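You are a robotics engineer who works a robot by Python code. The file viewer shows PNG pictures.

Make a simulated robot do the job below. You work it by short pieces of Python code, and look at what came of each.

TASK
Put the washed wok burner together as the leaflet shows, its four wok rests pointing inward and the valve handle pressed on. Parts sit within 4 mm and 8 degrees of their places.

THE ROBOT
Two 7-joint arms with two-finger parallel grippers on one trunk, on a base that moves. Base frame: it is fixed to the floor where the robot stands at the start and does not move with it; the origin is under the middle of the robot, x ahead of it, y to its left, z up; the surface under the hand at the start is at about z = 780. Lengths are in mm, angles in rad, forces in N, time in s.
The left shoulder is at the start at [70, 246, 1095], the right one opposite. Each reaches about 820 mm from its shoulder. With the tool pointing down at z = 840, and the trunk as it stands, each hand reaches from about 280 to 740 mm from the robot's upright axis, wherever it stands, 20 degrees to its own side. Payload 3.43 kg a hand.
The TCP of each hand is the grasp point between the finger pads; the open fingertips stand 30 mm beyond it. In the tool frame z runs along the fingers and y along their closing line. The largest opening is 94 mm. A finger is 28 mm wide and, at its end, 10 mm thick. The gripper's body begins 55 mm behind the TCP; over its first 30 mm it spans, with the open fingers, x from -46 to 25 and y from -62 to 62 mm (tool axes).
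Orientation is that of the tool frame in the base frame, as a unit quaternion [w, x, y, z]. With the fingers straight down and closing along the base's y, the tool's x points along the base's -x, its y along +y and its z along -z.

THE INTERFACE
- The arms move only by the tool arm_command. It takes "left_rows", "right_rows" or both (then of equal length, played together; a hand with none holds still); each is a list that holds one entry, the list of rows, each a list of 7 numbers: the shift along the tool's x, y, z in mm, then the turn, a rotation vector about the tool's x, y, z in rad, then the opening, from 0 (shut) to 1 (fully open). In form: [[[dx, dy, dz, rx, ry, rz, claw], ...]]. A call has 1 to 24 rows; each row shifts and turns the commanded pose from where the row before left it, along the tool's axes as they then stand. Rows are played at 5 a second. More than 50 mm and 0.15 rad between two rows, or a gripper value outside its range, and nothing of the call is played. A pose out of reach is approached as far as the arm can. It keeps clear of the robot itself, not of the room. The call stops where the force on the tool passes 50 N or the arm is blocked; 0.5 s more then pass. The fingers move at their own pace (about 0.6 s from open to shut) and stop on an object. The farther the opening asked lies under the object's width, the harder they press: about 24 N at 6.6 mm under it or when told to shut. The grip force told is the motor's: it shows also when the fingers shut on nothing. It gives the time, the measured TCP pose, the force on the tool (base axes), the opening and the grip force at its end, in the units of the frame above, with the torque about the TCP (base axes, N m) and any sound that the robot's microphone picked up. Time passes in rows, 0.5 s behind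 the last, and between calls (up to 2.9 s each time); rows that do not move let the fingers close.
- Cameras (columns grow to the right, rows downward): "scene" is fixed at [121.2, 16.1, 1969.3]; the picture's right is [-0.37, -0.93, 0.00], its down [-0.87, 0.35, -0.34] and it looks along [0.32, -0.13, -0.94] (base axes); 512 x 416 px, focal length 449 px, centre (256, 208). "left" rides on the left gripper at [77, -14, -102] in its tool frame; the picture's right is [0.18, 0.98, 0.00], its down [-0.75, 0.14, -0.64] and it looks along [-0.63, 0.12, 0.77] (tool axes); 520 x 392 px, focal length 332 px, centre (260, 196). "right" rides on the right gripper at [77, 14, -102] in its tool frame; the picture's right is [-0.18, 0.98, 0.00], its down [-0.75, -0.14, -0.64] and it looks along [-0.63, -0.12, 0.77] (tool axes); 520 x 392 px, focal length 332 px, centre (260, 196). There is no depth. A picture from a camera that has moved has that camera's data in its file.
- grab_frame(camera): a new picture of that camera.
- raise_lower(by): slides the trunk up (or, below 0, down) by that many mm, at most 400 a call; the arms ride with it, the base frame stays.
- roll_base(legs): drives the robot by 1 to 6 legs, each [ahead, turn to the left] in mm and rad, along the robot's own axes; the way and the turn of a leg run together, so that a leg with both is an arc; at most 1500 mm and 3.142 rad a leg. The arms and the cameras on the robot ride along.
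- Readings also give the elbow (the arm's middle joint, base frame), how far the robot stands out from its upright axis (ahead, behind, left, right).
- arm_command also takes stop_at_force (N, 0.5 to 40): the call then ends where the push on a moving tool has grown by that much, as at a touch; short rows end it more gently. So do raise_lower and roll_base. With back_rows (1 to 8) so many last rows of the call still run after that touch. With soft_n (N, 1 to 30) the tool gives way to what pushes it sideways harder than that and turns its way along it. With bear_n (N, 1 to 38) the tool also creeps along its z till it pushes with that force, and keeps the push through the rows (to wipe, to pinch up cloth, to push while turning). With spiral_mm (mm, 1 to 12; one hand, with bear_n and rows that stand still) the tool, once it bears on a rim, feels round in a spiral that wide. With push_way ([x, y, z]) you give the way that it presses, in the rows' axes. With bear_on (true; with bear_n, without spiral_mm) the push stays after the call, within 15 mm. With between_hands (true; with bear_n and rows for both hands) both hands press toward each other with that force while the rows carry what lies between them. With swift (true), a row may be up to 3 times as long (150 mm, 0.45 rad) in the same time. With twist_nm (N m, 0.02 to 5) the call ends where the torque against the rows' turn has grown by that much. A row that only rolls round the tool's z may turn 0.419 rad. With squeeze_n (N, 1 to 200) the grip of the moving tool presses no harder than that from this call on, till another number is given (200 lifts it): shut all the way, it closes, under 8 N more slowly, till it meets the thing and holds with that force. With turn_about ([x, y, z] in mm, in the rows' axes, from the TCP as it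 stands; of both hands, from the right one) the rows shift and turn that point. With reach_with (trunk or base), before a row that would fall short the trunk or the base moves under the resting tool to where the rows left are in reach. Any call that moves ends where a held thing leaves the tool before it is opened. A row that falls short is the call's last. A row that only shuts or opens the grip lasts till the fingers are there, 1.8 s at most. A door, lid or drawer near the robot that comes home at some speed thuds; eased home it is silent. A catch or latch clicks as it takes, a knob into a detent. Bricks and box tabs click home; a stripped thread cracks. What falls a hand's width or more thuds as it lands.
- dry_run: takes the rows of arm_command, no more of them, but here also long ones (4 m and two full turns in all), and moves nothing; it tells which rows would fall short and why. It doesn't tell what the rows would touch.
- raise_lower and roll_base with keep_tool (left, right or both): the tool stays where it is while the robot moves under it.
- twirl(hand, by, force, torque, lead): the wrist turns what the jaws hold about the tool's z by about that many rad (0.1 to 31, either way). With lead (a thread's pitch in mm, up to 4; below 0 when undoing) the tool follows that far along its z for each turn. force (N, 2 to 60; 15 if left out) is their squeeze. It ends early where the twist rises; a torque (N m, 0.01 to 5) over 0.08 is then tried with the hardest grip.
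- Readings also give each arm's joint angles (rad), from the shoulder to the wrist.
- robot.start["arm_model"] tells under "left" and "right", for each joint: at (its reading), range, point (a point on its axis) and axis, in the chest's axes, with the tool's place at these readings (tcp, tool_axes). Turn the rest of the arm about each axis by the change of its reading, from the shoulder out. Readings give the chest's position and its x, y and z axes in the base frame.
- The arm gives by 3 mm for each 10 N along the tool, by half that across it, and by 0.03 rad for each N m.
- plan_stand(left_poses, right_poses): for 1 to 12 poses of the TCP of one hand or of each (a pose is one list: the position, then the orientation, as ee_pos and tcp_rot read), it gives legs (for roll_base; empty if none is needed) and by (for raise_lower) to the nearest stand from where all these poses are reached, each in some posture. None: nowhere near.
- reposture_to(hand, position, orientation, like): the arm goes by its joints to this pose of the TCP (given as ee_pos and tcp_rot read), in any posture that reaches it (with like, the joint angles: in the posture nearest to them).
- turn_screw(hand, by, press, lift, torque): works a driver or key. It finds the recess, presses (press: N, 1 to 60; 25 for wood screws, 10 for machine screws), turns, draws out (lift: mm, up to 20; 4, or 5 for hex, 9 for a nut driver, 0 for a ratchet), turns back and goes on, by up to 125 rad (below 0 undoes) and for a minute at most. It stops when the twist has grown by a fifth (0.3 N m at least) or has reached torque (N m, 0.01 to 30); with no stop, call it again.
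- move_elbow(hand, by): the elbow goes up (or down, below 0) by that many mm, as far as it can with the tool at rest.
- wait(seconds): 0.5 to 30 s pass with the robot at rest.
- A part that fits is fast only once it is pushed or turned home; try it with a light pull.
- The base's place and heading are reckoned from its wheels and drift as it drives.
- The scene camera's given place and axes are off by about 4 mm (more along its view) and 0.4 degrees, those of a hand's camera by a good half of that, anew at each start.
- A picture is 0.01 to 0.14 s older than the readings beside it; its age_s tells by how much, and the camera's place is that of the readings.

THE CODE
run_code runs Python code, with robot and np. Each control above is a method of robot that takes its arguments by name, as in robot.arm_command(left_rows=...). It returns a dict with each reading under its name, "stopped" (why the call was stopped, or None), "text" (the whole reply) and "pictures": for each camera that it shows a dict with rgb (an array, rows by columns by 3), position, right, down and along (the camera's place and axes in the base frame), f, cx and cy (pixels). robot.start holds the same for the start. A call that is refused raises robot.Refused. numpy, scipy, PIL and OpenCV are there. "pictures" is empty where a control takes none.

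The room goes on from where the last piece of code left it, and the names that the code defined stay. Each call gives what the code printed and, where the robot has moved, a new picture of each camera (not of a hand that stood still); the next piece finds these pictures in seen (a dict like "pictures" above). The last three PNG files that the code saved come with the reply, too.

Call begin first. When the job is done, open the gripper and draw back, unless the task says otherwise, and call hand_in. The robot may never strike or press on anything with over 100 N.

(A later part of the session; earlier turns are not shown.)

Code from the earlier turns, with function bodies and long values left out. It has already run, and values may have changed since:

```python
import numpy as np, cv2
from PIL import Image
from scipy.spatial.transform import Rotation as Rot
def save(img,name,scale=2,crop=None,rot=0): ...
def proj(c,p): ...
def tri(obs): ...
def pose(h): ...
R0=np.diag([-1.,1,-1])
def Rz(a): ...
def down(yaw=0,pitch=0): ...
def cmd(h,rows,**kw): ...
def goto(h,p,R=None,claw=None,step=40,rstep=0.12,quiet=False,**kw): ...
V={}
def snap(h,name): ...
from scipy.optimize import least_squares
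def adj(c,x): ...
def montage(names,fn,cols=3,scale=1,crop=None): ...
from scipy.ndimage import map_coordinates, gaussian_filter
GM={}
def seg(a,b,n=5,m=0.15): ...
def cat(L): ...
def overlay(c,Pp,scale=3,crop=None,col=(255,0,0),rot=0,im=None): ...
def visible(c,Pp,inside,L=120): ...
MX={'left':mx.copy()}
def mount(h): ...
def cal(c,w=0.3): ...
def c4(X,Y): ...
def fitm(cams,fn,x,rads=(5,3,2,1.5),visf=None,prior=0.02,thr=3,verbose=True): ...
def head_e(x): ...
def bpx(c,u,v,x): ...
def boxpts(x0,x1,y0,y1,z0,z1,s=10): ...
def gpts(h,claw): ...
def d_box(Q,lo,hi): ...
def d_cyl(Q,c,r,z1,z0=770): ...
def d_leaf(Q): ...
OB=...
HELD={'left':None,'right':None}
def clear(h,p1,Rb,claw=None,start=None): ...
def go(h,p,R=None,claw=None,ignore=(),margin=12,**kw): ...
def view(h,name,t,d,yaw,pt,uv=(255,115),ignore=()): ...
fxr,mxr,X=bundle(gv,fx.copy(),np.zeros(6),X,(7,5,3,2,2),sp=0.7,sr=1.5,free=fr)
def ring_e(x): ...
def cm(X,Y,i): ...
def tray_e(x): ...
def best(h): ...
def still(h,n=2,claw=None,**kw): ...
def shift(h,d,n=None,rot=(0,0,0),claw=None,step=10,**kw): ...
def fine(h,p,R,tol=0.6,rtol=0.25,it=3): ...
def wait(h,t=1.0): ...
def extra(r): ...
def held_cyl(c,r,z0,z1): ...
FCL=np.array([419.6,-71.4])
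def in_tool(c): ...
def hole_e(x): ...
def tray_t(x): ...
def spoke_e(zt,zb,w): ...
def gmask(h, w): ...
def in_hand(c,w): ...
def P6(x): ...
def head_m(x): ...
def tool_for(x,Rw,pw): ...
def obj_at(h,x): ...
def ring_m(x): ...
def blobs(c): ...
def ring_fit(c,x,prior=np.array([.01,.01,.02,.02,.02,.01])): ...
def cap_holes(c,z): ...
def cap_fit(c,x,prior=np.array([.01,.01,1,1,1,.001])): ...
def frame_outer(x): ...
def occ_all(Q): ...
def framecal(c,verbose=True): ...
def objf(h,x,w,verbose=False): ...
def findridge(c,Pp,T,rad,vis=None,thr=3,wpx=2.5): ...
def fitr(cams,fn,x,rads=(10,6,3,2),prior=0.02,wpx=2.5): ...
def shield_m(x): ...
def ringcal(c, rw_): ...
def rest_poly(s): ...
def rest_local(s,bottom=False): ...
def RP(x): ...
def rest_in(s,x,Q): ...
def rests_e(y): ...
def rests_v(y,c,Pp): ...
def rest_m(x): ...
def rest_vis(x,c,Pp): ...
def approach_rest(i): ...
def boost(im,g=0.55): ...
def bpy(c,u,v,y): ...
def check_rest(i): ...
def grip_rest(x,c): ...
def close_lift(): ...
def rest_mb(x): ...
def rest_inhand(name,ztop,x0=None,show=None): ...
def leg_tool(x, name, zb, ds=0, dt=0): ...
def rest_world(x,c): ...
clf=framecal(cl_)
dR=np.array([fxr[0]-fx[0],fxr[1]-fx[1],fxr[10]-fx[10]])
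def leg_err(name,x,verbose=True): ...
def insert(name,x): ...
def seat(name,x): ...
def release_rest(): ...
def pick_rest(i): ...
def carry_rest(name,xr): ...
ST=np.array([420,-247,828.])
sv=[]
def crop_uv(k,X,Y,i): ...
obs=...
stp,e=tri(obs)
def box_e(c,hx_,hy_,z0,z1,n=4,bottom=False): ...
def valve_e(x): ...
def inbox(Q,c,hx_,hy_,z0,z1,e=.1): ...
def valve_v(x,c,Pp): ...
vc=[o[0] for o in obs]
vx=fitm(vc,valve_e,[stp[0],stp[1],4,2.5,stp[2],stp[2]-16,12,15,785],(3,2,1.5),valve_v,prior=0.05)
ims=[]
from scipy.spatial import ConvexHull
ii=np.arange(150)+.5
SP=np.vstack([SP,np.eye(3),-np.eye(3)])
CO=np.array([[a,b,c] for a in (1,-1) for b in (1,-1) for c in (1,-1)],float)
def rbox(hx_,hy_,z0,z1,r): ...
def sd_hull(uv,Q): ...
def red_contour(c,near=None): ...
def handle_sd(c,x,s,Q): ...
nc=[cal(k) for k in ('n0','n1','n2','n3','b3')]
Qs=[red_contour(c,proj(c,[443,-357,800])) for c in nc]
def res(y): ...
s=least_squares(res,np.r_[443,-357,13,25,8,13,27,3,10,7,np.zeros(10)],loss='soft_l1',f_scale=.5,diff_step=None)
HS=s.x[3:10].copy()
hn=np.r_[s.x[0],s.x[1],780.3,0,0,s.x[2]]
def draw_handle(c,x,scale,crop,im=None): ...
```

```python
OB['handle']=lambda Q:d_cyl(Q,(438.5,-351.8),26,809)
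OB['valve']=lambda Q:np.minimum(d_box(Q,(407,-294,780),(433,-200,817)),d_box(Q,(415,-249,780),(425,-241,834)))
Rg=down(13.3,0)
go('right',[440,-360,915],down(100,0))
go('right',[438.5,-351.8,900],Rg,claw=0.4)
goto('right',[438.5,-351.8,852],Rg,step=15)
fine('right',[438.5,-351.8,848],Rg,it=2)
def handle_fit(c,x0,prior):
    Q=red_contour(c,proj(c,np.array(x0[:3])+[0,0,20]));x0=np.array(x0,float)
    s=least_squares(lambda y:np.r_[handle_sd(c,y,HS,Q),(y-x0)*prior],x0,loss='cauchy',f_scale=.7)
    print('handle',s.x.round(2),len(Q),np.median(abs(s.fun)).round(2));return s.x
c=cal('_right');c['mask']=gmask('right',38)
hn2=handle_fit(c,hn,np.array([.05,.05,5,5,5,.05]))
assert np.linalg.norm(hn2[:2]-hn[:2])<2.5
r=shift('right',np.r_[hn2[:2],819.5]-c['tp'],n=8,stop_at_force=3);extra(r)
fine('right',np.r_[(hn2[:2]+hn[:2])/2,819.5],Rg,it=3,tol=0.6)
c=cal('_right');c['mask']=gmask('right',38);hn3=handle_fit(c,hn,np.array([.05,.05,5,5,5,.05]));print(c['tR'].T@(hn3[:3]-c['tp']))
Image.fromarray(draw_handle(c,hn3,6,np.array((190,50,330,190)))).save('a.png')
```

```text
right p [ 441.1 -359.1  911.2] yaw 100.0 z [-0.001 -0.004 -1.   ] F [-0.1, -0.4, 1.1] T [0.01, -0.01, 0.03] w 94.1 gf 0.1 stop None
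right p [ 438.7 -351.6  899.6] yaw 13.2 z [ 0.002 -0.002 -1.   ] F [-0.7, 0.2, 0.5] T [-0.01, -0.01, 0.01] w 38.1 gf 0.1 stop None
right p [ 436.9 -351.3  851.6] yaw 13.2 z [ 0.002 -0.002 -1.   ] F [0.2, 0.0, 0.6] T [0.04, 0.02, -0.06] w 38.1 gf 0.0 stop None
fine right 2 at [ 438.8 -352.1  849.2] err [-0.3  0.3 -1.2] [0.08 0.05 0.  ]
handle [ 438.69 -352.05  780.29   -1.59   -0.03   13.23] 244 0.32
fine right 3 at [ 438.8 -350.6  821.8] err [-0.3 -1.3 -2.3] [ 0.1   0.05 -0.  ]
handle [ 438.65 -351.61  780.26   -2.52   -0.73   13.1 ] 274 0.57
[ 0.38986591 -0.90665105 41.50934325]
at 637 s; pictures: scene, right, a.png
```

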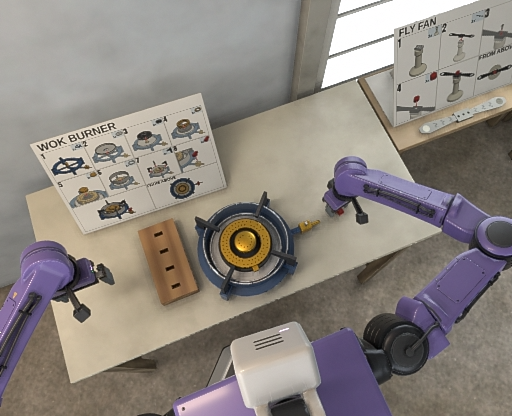

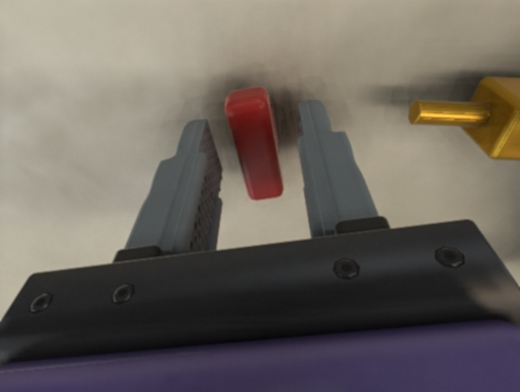

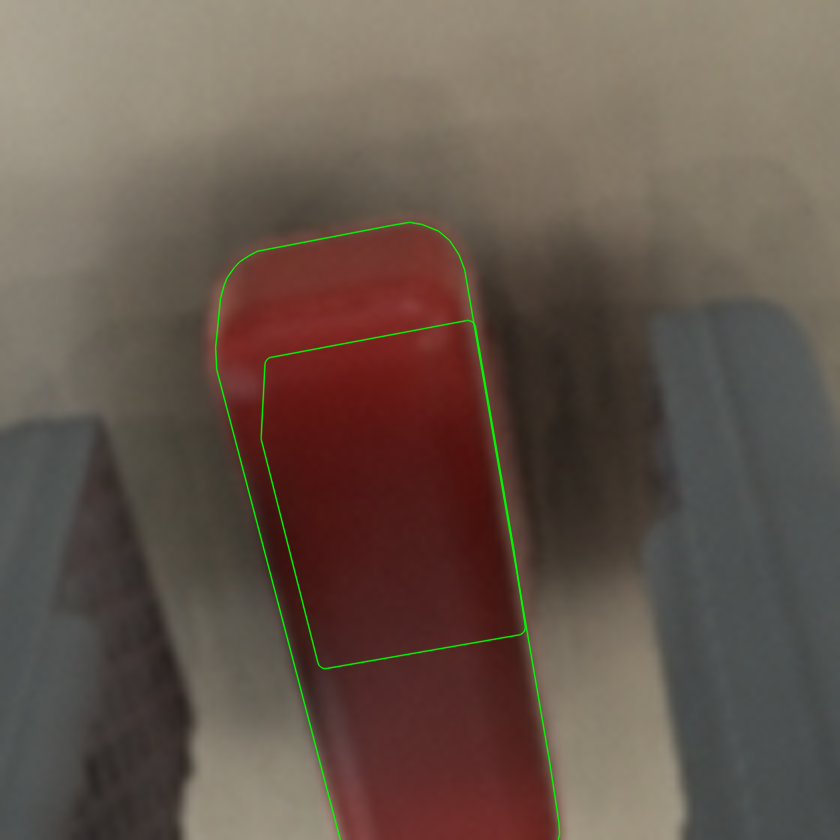

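```python
r=shift('right',[0,-0.3,-2.5],n=3,stop_at_force=3);extra(r);print(best('right')[0])
r=cmd('right',[[0,0,0,0,0,0,w/94] for w in (30,24,20,0,0)]);extra(r);wait('right',.5)
snap('right','ng');pg=cal('ng')['tp'];print(pg)
r=shift('right',[0,0,30],n=8);extra(r);wait('right',1)
snap('right','nl')
def hmask(c):
    m=np.ones((392,520),np.uint8);m[40:112,200:310]=0;m[186:215,246:285]=0;c['mask']=m;return c
x0=np.array([0,0,780.3-pg[2],0,0,0])
nh=handle_fit(hmask(in_hand('nl',16)),x0,np.array([.05,.05,10,10,10,.3]))
montage([draw_handle(in_hand(k,16),nh,6,np.array((195,60,315,220))) for k in ('ng','nl')],'a.png',2)
```

```text
[ 438.93704582 -351.69273399  818.05535391]
right meanF [0.02, -0.15, 0.07] T [-0.01, -0.01, 0.0] w 16.5 gf 23.9
[ 439.35721812 -351.87318354  818.19425857]
right meanF [0.05, 0.12, -0.12] T [0.0, -0.03, -0.01] w 16.5 gf 23.9
handle [ -1.06   0.35 -38.7   -0.01  -0.01   0.83] 119 0.24
at 643 s; pictures: scene, right, a.png
```

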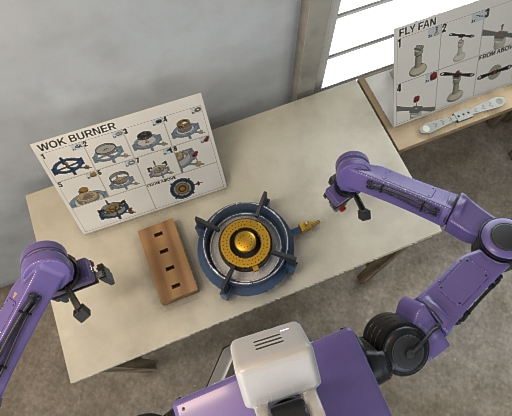

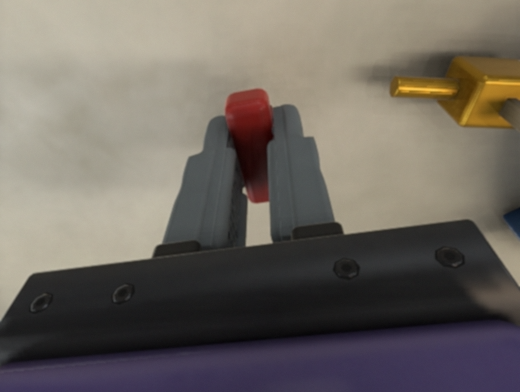

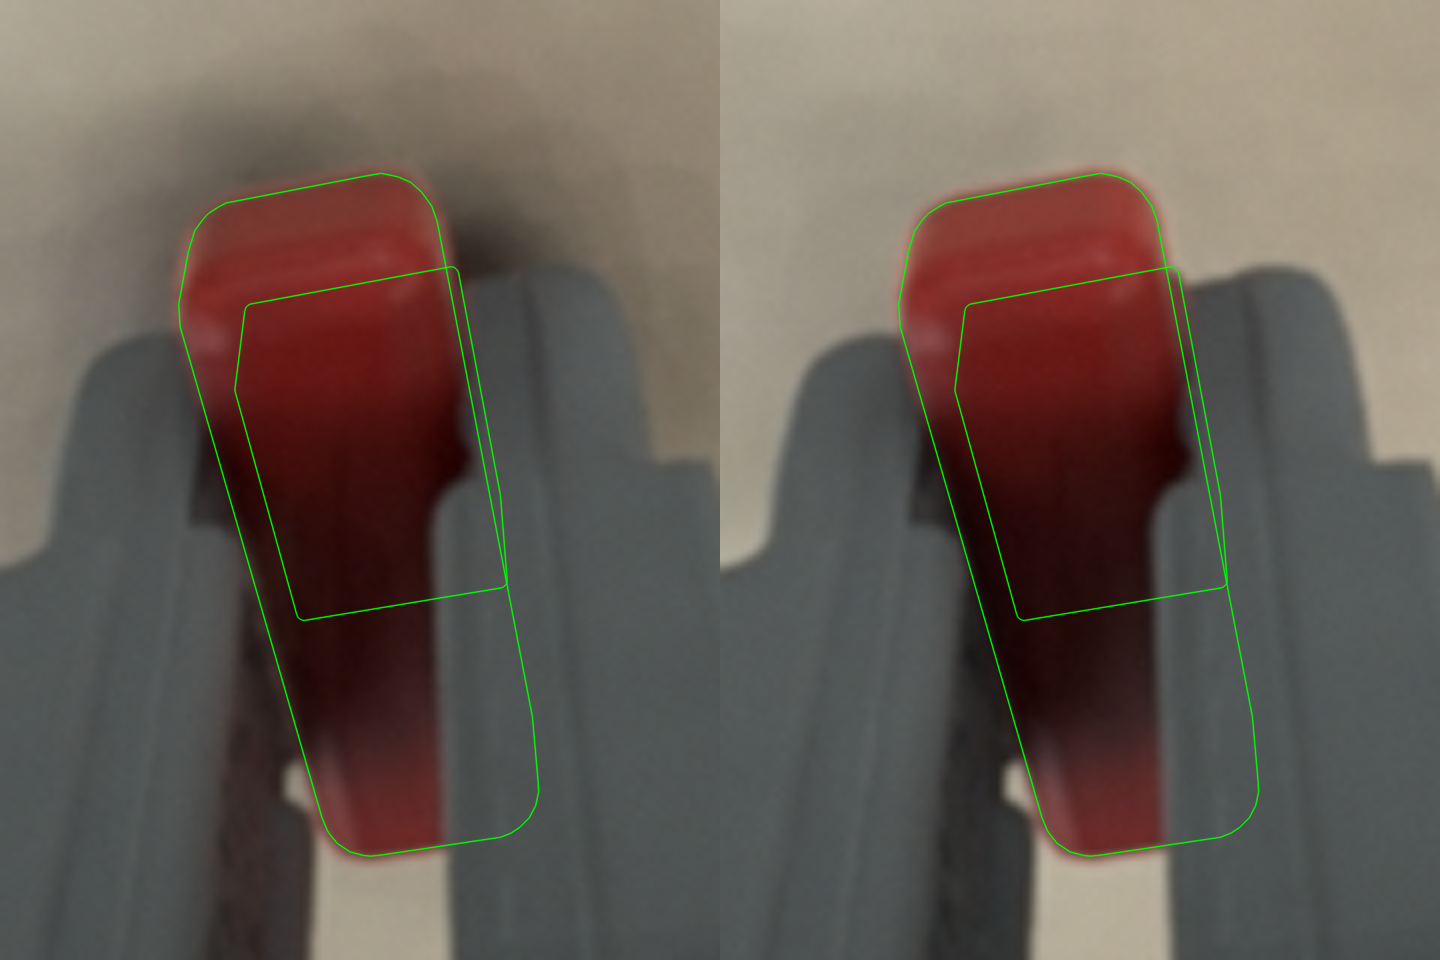

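```python
nh=np.array([-0.9,0.25,-38.2,0,0,0.3])
del OB['handle'];HELD['right']=boxpts(-24,24,-8,8,10,38)
OB['frame']=lambda Q:np.minimum(d_cyl(Q,(419.6,-71.4),129,878),np.min([d_cyl(Q,FCL+r_*np.array([np.cos(a),np.sin(a)]),18,913) for a in np.radians([45,135,225,315]) for r_ in (85,105,127)],0))
STR=np.array([420.1,-245.1,832.0])+dR;print(STR,dR)
def htool(x,pw,yaw=0.1):
    Ro,to=RP(x);RH=Rz(yaw)@Ro.T;return np.array(pw)-RH@to,RH@R0
p,_=pose('right');goto('right',[p[0],p[1],895],Rg,step=15)
pt_,Rt_=htool(nh,STR+[32,0,22])
go('right',pt_,Rt_,step=15);fine('right',pt_,Rt_,it=1)
def rmask(c):
    c['mask']=gmask('right',17);cv2.fillPoly(c['mask'],[np.array([(220,88),(272,82),(285,210),(240,210)])],1);return c
cf=framecal(rmask(cal('_right')));V['ho']=V['_right']
vxr=vx.copy();vxr[:2]=STR[:2];vxr[[4,5,8]]+=dR[2];vxr[2]=4;vxr[3]=2.4
Pp=valve_e(vxr)[0];Image.fromarray(overlay(cf,Pp[valve_v(vxr,cf,Pp)],8,(190,10,320,130))).save('a.png')
pt_,Rt_=htool(nh,STR+[0,0,8])
goto('right',pt_+[0,0,12],Rt_,step=10);goto('right',pt_+[0,0,2],Rt_,step=5,stop_at_force=3);fine('right',pt_,Rt_,it=1)
cf=framecal(rmask(cal('_right')))
Pf=frame_outer(fxr)[0];im=overlay(cf,Pf[visible(cf,Pf,occ_all)],4,(180,0,520,240),(0,255,0))
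Image.fromarray(overlay(cf,Pp[valve_v(vxr,cf,Pp)],4,(180,0,520,240),im=im)).save('b.png')
```

```text
[ 419.2101349  -245.15438762  833.35019254] [-0.8898651  -0.05438762  1.35019254]
right p [ 437.4 -352.1  896.2] yaw 13.3 z [ 0.002 -0.002 -1.   ] F [0.1, 0.4, 0.4] T [0.02, 0.02, -0.01] w 16.5 gf 23.6 stop None
right p [ 453.4 -247.   891.4] yaw -0.3 z [ 0.     0.006 -1.   ] F [0.1, 0.8, 0.9] T [0.0, 0.03, -0.03] w 16.5 gf 23.7 stop None
fine right 1 at [ 451.8 -245.8  893.4] err [0.3 0.4 0.1] [-0.04 -0.28  0.1 ]
framecal [-0.1  0.7 -0.6 -0.4  0.1 -0.2] 58 0.41 dTCP [ 0.15 -0.11  0.95]
right p [ 420.8 -242.1  892. ] yaw -0.3 z [ 0.002 -0.002 -1.   ] F [-0.2, -0.7, -0.4] T [-0.01, 0.01, 0.0] w 16.5 gf 24.0 stop None
right p [ 421.7 -247.7  882.3] yaw -0.5 z [-0.    -0.004 -1.   ] F [0.6, -0.2, -0.3] T [0.0, -0.02, -0.02] w 16.5 gf 23.8 stop None
fine right 1 at [ 418.8 -243.3  878.9] err [ 1.3 -2.1  0.6] [-0.26  0.3  -0.33]
framecal [-0.   1.3  0.1 -0.2 -0.3  0.6] 28 0.26 dTCP [ 1.   -0.22  0.78]
at 650 s; pictures: scene, right, a.png, b.png
```

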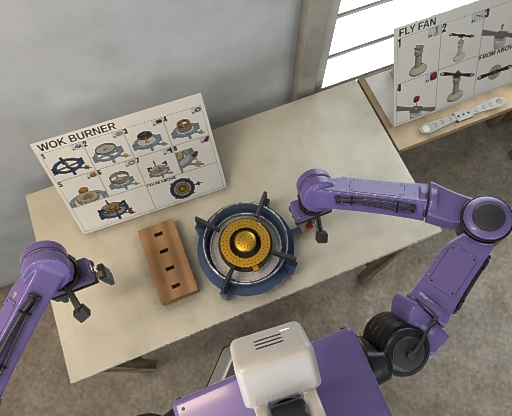

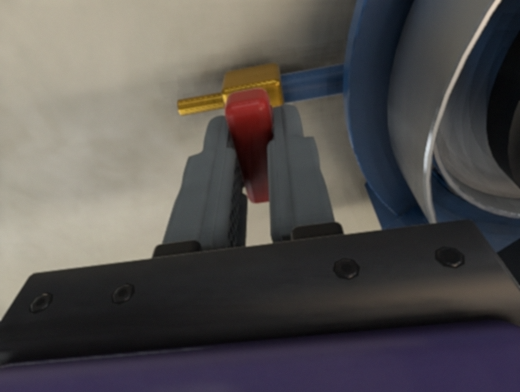

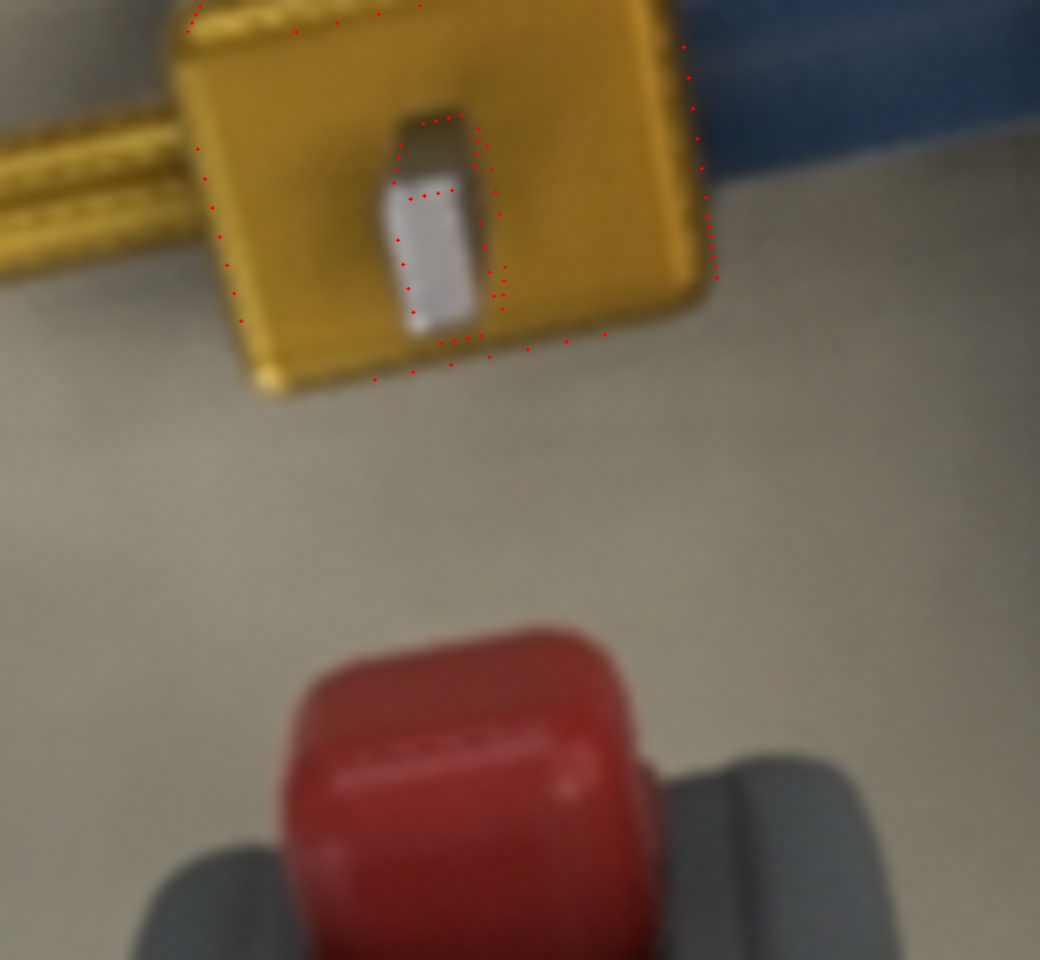

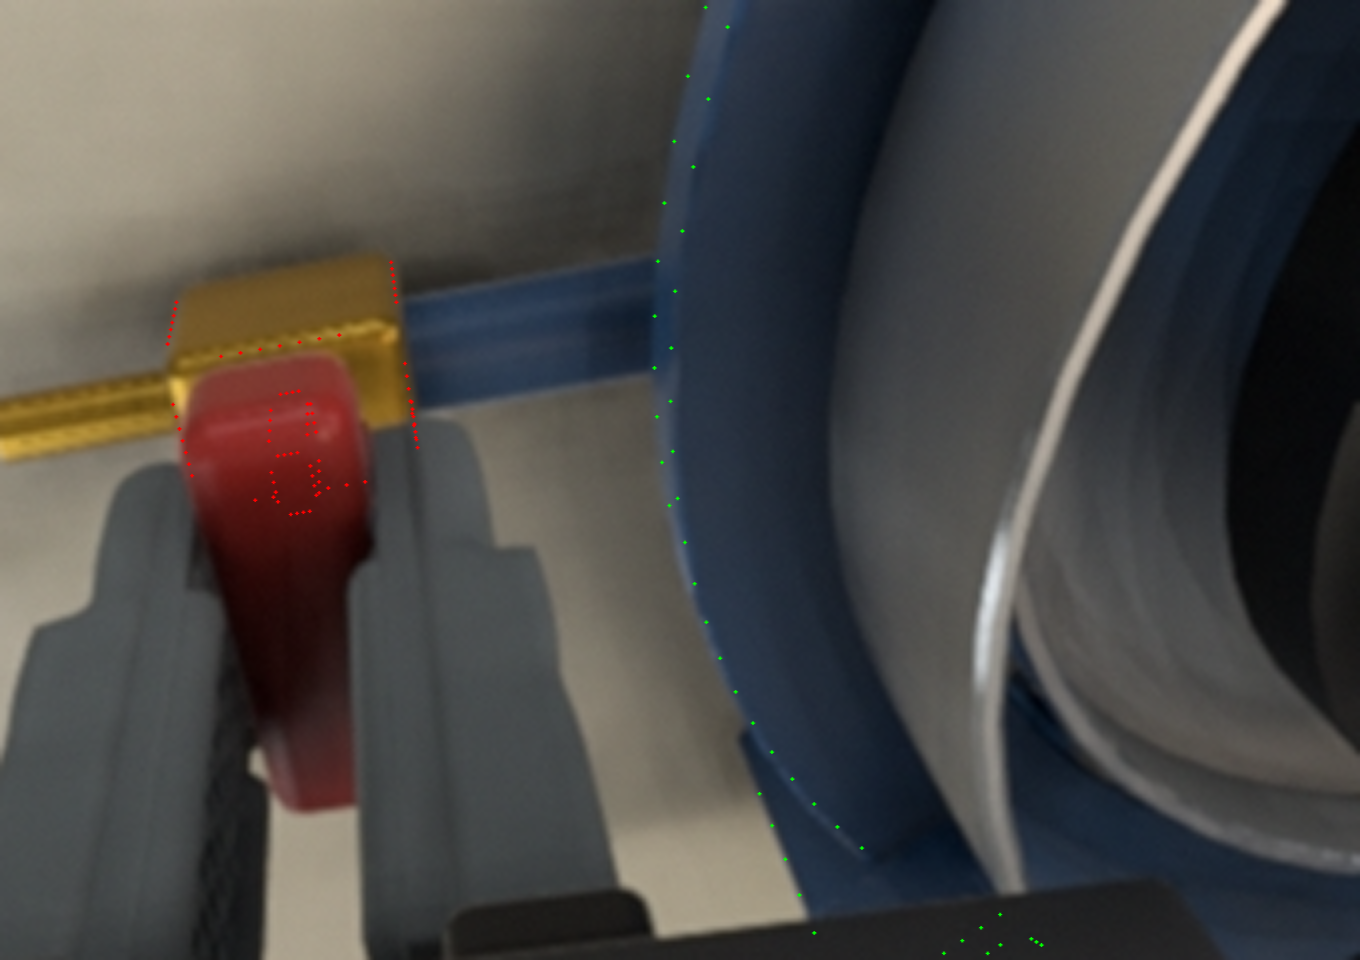

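```python
def yel_contour(c,near,thr=0.27):
    g=c['rgb'].astype(float);g=np.stack([gaussian_filter(g[...,i],.4) for i in range(3)],-1)
    s=(g[...,1]-g[...,2])/(g[...,1]+g[...,2]+15)
    big=cv2.resize(s,None,fx=4,fy=4,interpolation=cv2.INTER_LINEAR);m=(big>thr).astype(np.uint8)
    cs,_=cv2.findContours(m,cv2.RETR_EXTERNAL,cv2.CHAIN_APPROX_NONE);cs=[k for k in cs if len(k)>150]
    k=min(cs,key=lambda k:np.linalg.norm(k[:,0].mean(0)/4-near));Q=(k[::4,0]+.5)/4
    red=cv2.dilate(((g[...,0]>1.6*g[...,1])).astype(np.uint8),np.ones((5,5),np.uint8));M=c.get('mask',GM[c['h']])|red
    Q=Q[(Q[:,1]>2)&(Q[:,0]>2)&(Q[:,0]<517)]
    return Q[M[Q[:,1].astype(int),Q[:,0].astype(int)]==0]
aa=np.linspace(0,2*np.pi,32,endpoint=False)
def valve_parts(t,s):
    B=rbox(s[0],s[1],s[2],s[3],s[4])+t
    C=np.vstack([np.stack([s[5]*np.cos(aa),0*aa+y_,s[6]+s[5]*np.sin(aa)],1) for y_ in (-s[1],-s[7])])+t
    return B,C
def valve_sd(c,t,s,Q):
    B,C=valve_parts(t,s);return np.minimum(sd_hull(proj(c,B),Q),sd_hull(proj(c,C),Q))
cams=[rmask(cal('ho')),cal('m0'),cal('n2'),cal('t5'),cal('g2'),cal('g7'),cal('n0'),cal('sb2')][:7]
cams[3]['mask']=gmask('right',2)
Qs=[yel_contour(c,proj(c,STR-[0,10,28])) for c in cams]
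n_=len(cams)
def res(y): return np.concatenate([valve_sd(c,STR+y[8+3*i:11+3*i],y[:8],Q) for i,(c,Q) in enumerate(zip(cams,Qs))]+[y[8:]*1.5,[(y[3]+17.3)*5]])
s=least_squares(res,np.r_[11,15,-47,-17.3,2,5,-32,46,np.zeros(3*n_)],loss='cauchy',f_scale=.6);VS=s.x[:8].copy()
print(VS.round(2),s.x[8:].reshape(-1,3).round(2),np.median(abs(s.fun)))
def draw_valve(c,t,scale,crop):
    im=overlay(c,None,scale,crop)
    for B in valve_parts(t,VS)+(rbox(4,2.4,-17,0,.3)+t,):
        uv=proj(c,B);uv=uv[ConvexHull(uv).vertices];cv2.polylines(im,[(((uv-crop[:2])*scale-.5)*16).astype(np.int32)],True,(0,255,0),1,cv2.LINE_AA,4)
    return im
ims=[]
for i,c in enumerate(cams[:6]):
    u,v=proj(c,STR-[0,12,25]).astype(int);u=min(max(u,65),455);v=max(v,55);ims.append(draw_valve(c,STR+s.x[8+3*i:11+3*i],4,np.array((u-65,v-55,u+65,v+55))))
montage(ims,'a.png',3)
```

```text
[ 10.72  14.89 -44.61 -17.26   2.54   3.89 -33.06  42.23] [[-2.26 -0.04  4.96]
 [-1.14 -5.52  5.61]
 [-1.08 -1.92  0.3 ]
 [-1.62 -0.3   0.33]
 [ 0.37 -0.   -2.46]
 [ 0.53 -0.19 -1.41]
 [-0.18 -2.89  0.11]] 0.31771975215139037
at 650 s; pictures: a.png
```

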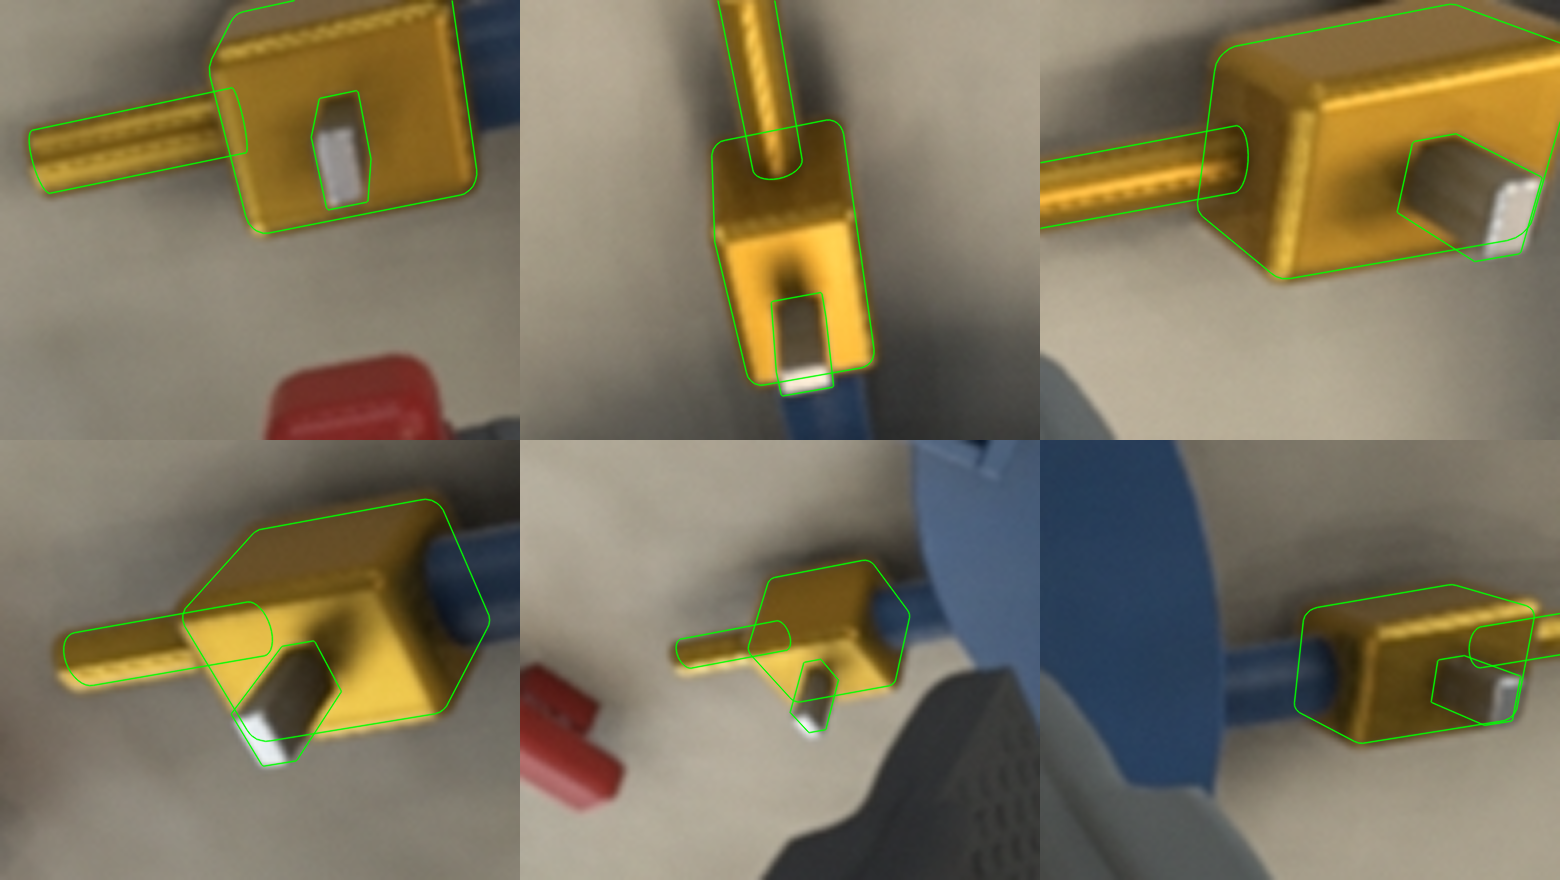

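```python
def rob(e,k=.6): return np.sign(e)*k*np.sqrt(np.log1p((e/k)**2))
def res(y): return np.concatenate([rob(valve_sd(c,STR+np.r_[y[8+2*i:10+2*i],0],y[:8],Q)) for i,(c,Q) in enumerate(zip(cams,Qs))]+[y[8:]*1.5,[(y[3]+17.3)*2]])
s=least_squares(res,np.r_[11,15.3,-47,-17.3,2,4.3,-32,44,np.zeros(2*n_)]);VS=s.x[:8].copy()
print(VS.round(2),s.x[8:].reshape(-1,2).round(2),np.median(abs(s.fun)))
ims=[]
for i,c in enumerate(cams[:2]):
    u,v=proj(c,STR-[0,12,25]).astype(int);u=min(max(u,65),455);v=max(v,55);ims.append(draw_valve(c,STR+np.r_[s.x[8+2*i:10+2*i],0],4,np.array((u-65,v-55,u+65,v+55))))
def stem_err(show=False):
    snap('right','_right');c=cal('_right');c['mask']=gmask('right',17);Q=yel_contour(c,proj(c,STR-[0,15,35]))
    s=least_squares(lambda y:np.r_[rob(valve_sd(c,STR+np.r_[y,0],VS,Q)),y*.3],[0,0]);t=STR+np.r_[s.x,0]
    Ro,to=RP(nh);ph_=c['tp']+c['tR']@R0@to;e=Rot.from_matrix(c['tR']@R0@Ro).as_euler('xyz',degrees=True)
    print('stem off',s.x.round(2),len(Q),'hub-stem',(ph_-t).round(2),'rot',e.round(2))
    return ph_-t,e,draw_valve(c,t,4,np.array((170,40,300,150)))
d,e,im=stem_err();montage(ims+[im],'a.png',3)
```

```text
[ 11.11  15.5  -46.46 -18.43   3.42   3.97 -34.73  43.52] [[-0.78 -0.66]
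 [-0.69 -0.85]
 [-0.42 -0.77]
 [-0.79 -1.31]
 [-0.28  0.89]
 [ 0.66 -0.39]
 [-1.05 -0.94]] 0.37957115505428213
stem off [ 0.2 -0.2] 197 hub-stem [-1.33  2.5   7.33] rot [ 0.25 -0.31  0.43]
at 650 s; pictures: a.png
```

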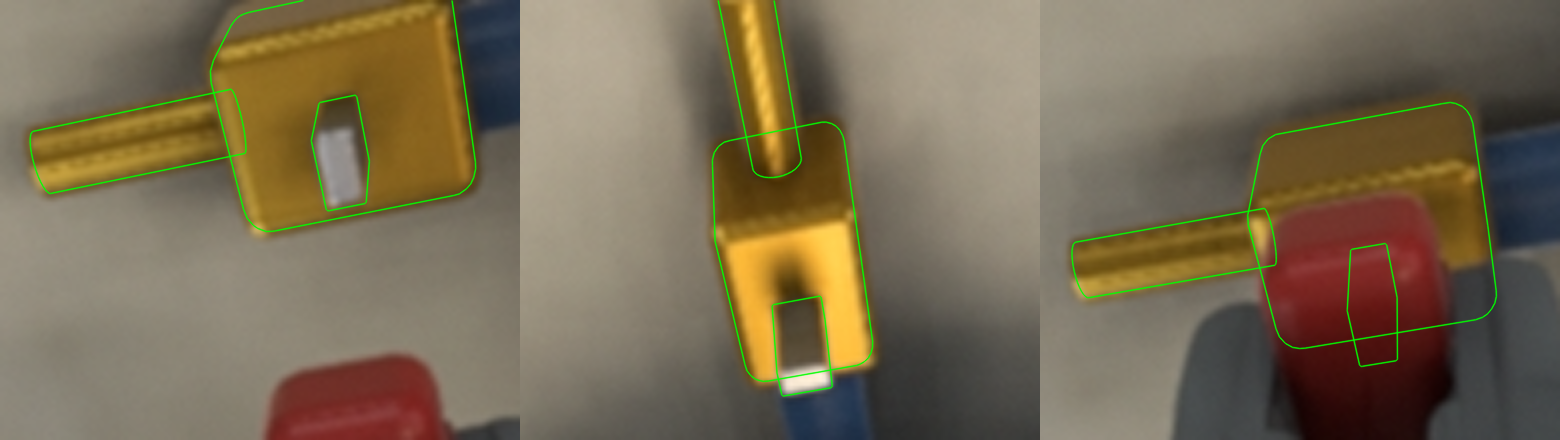

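```python
r=shift('right',[0.9,-1.7,-4],n=4,rot=(-.2,.25,-.3),stop_at_force=3);extra(r)
for it in range(8):
    d,e,im=stem_err()
    if abs(d[0])<0.45 and abs(d[1])<0.35: break
    r=shift('right',[-.55*d[0],-.55*d[1],0.4*(3-d[2])],n=2,stop_at_force=3);extra(r)
r=shift('right',[0,0,-16],n=20,stop_at_force=4);extra(r)
d,e,im=stem_err();wait('right',1);Image.fromarray(im).save('a.png')
```

```text
stem off [-0.27 -0.16] 191 hub-stem [ 0.16 -0.16  3.59] rot [0.1  0.28 0.01]
stem off [ 0.11 -0.5 ] 79 hub-stem [ -0.21  -0.31 -10.35] rot [0.1  0.22 0.04]
right meanF [0.02, 2.71, 1.54] T [0.12, -0.02, -0.03] w 16.5 gf 24.0
at 656 s; pictures: scene, right, a.png
```

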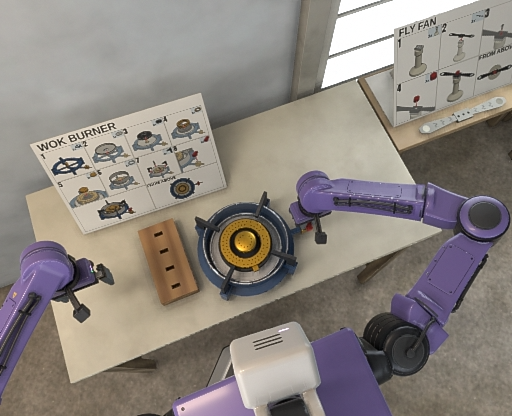

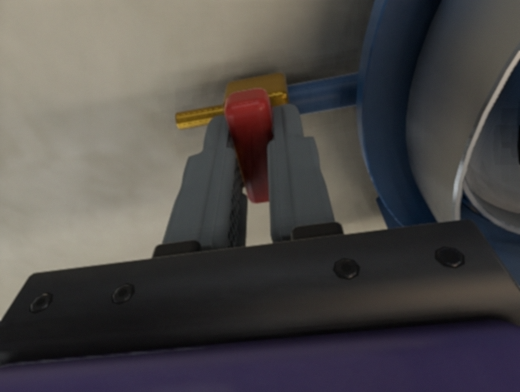

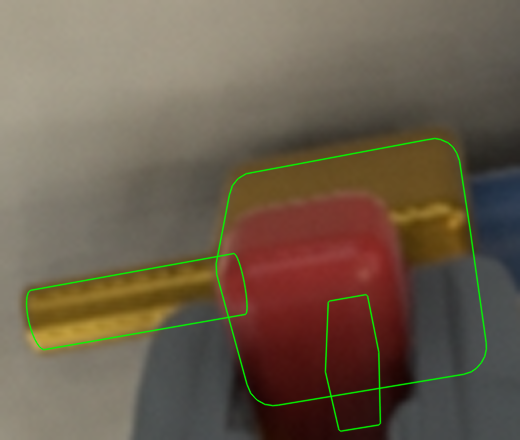

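```python
r=shift('right',[0,0.4,0],n=1)
def hdepth():
    p,R=best('right');Ro,to=RP(nh);return (p+R@R0@to-STR).round(2)
for k in range(10):
    r=shift('right',[0,0,-1.5],n=2);extra(r)
    f=wait('right',.5);print('  hub',hdepth())
    if f[2]>22 or r['stopped']: break
nh2=handle_fit(hmask(in_hand('_right',16)),nh,np.array([.05,.05,.05,10,10,.3]))
```

```text
right meanF [-0.39, 0.02, 3.4] T [0.01, 0.01, -0.01] w 16.5 gf 24.1
  hub [ -0.65  -0.9  -10.79]
  >> heard: snap
right meanF [-0.64, -1.29, 9.84] T [0.01, 0.02, 0.0] w 16.5 gf 23.7
  hub [ -1.15  -1.1  -10.69]
right meanF [0.07, -2.12, 13.7] T [-0.03, 0.07, 0.01] w 16.5 gf 23.9
  hub [ -1.12  -1.08 -10.68]
right meanF [1.3, -3.14, 14.64] T [0.0, 0.01, -0.04] w 16.5 gf 24.0
  hub [ -0.59  -0.17 -10.74]
right meanF [-0.8, -3.28, 21.73] T [-0.09, 0.05, -0.02] w 16.5 gf 24.2
  hub [ -0.62  -0.17 -10.81]
right meanF [-1.29, -3.8, 24.11] T [-0.1, 0.09, -0.06] w 16.5 gf 24.1
  hub [ -0.6   -0.13 -10.81]
handle [ -0.88   0.4  -39.07   0.    -0.     0.97] 118 0.18
at 663 s; pictures: scene
```

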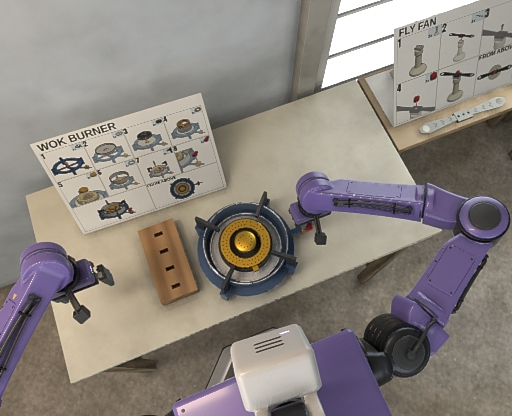

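```python
r=shift('right',[-0.1,-0.4,6.0],n=4);extra(r);f=wait('right',.5);print(hdepth())
for k in range(8):
    r=shift('right',[0,0,0.7],n=1);extra(r);f=wait('right',.5);d=hdepth();print('  hub',d)
    if f[2]<-2.5 or d[2]>-9.3: break
```

```text
right meanF [0.13, -0.25, 7.49] T [-0.01, -0.09, -0.01] w 16.5 gf 23.4
[ -0.64  -0.2  -10.83]
right meanF [-0.18, 0.42, 7.36] T [0.03, -0.14, -0.01] w 16.5 gf 23.8
  hub [ -0.64  -0.19 -10.83]
right meanF [-0.21, -0.1, 5.58] T [-0.02, -0.12, -0.02] w 16.5 gf 24.1
  hub [ -0.63  -0.07 -10.65]
right meanF [-0.6, 0.11, 5.83] T [-0.05, -0.09, -0.04] w 16.5 gf 23.7
  hub [ -0.63  -0.08 -10.65]
right meanF [0.41, 2.06, 5.26] T [0.02, -0.12, 0.01] w 16.5 gf 24.1
  hub [ -0.65  -0.07 -10.65]
right meanF [1.03, 2.91, 2.88] T [0.03, -0.16, 0.0] w 16.5 gf 23.8
  hub [ -0.66  -0.1  -10.66]
right meanF [-1.39, 3.64, 0.18] T [0.05, -0.15, -0.01] w 16.5 gf 24.5
  hub [ -0.59  -0.06 -10.68]
right meanF [0.78, 3.54, -1.88] T [0.05, -0.21, -0.04] w 16.5 gf 23.5
  hub [ -1.    -0.3  -10.38]
right meanF [-0.89, 1.25, -5.27] T [-0.02, -0.24, 0.03] w 16.5 gf 24.0
  hub [ -0.97  -0.25 -10.4 ]
at 671 s; pictures: scene
```

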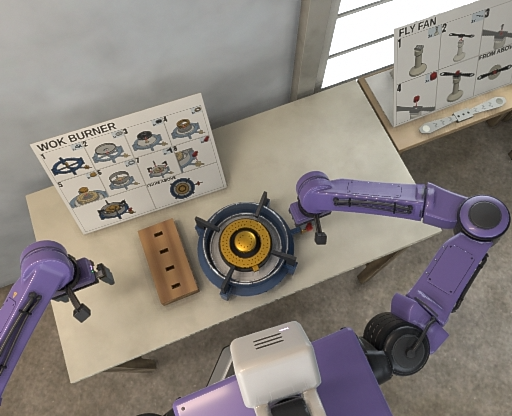

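```python
r=shift('right',[0,0.2,-3.5],n=4);extra(r);wait('right',.5)
r=shift('right',[0,0,1.0],n=2);extra(r);wait('right',.5)
r=cmd('right',[[0,0,0,0,0,0,w/94] for w in (16,20,26,32)]);extra(r);HELD['right']=None
r=shift('right',[0,0,50],n=10,stop_at_force=4);extra(r)
p,R=pose('right');goto('right',[430,-290,980],R,step=20)
still('right',1,1.0)
OB['valve']=lambda Q:d_box(Q,(394,-294,780),(446,-200,852))
c=view('right','e0',STR,250,90,25,(265,110))
hf=handle_fit(c,np.r_[STR[:2],STR[2]-11.5,0,0,0],np.array([.05,.5,.05,1,.05,.3]))
save(c['rgb'],'c.png',5,(170,20,360,190))
go('right',[430,-450,1020],down(45,0))
fin=[]
for i,(yaw,pt,d,t) in enumerate([(0,-15,440,(419,-90,860)),(-45,12,400,(419,-75,870)),(-135,5,400,(419,-75,870)),(0,22,420,(419,-100,860))]):
    c=view('left','e%d'%(i+1),t,d,yaw,pt,(255,115))
    if c: fin.append(c)
montage([boost(c['rgb'],.8)[::-1,::-1][132:,40:460] for c in fin],'a.png',2,2)
```

```text
right meanF [0.25, 2.42, 4.22] T [0.01, -0.09, 0.0] w 16.5 gf 23.6
right meanF [0.47, 2.59, 2.41] T [0.08, -0.09, 0.03] w 16.5 gf 24.0
right p [ 430.4 -291.6  982.3] yaw -0.2 z [ 0.002  0.004 -1.   ] F [0.0, 0.2, 0.2] T [-0.01, -0.01, 0.01] w 32.4 gf 0.1 stop None
right p [ 417.3 -323.7  933. ] yaw 90.0 z [-0.003  0.425 -0.905] F [0.1, -0.4, 0.0] T [-0.01, -0.01, -0.01] w 94.2 gf 0.0 stop None
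handle [ 418.91 -252.65  830.03    3.75   -0.79   -1.  ] 208 0.28
right p [ 431.1 -452.4 1018.4] yaw 44.8 z [-0.001 -0.003 -1.   ] F [0.2, -0.3, 0.1] T [-0.01, -0.02, -0.02] w 94.2 gf 0.1 stop None
left p [ 387.4 -113.5 1177.8] yaw -0.0 z [-0.258  0.    -0.966] F [-0.1, -0.4, 0.3] T [-0.02, 0.0, 0.04] w 94.0 gf 0.2 stop None
left p [ 302.3   20.9 1106.5] yaw -45.0 z [ 0.146 -0.147 -0.978] F [-0.1, 0.0, -0.6] T [0.0, -0.01, -0.01] w 94.0 gf 0.0 stop None
left p [ 493.2   21.4 1116.5] yaw -135.1 z [-0.067 -0.058 -0.996] F [-0.6, 1.1, -0.1] T [-0.03, -0.02, 0.01] w 94.0 gf 0.0 stop None
e4 [ 217. -118. 1077.] left hand would fall short: row 5, 6 (row 5: the arm would meet the robot's body; short by 4.0 mm and 0.035 rad; the last pose is in reach with the trunk moved by -50.0 mm; with reach_with the robot looks for a place from which the rows are in reach)
at 695 s; pictures: scene, right, left, c.png, a.png
```

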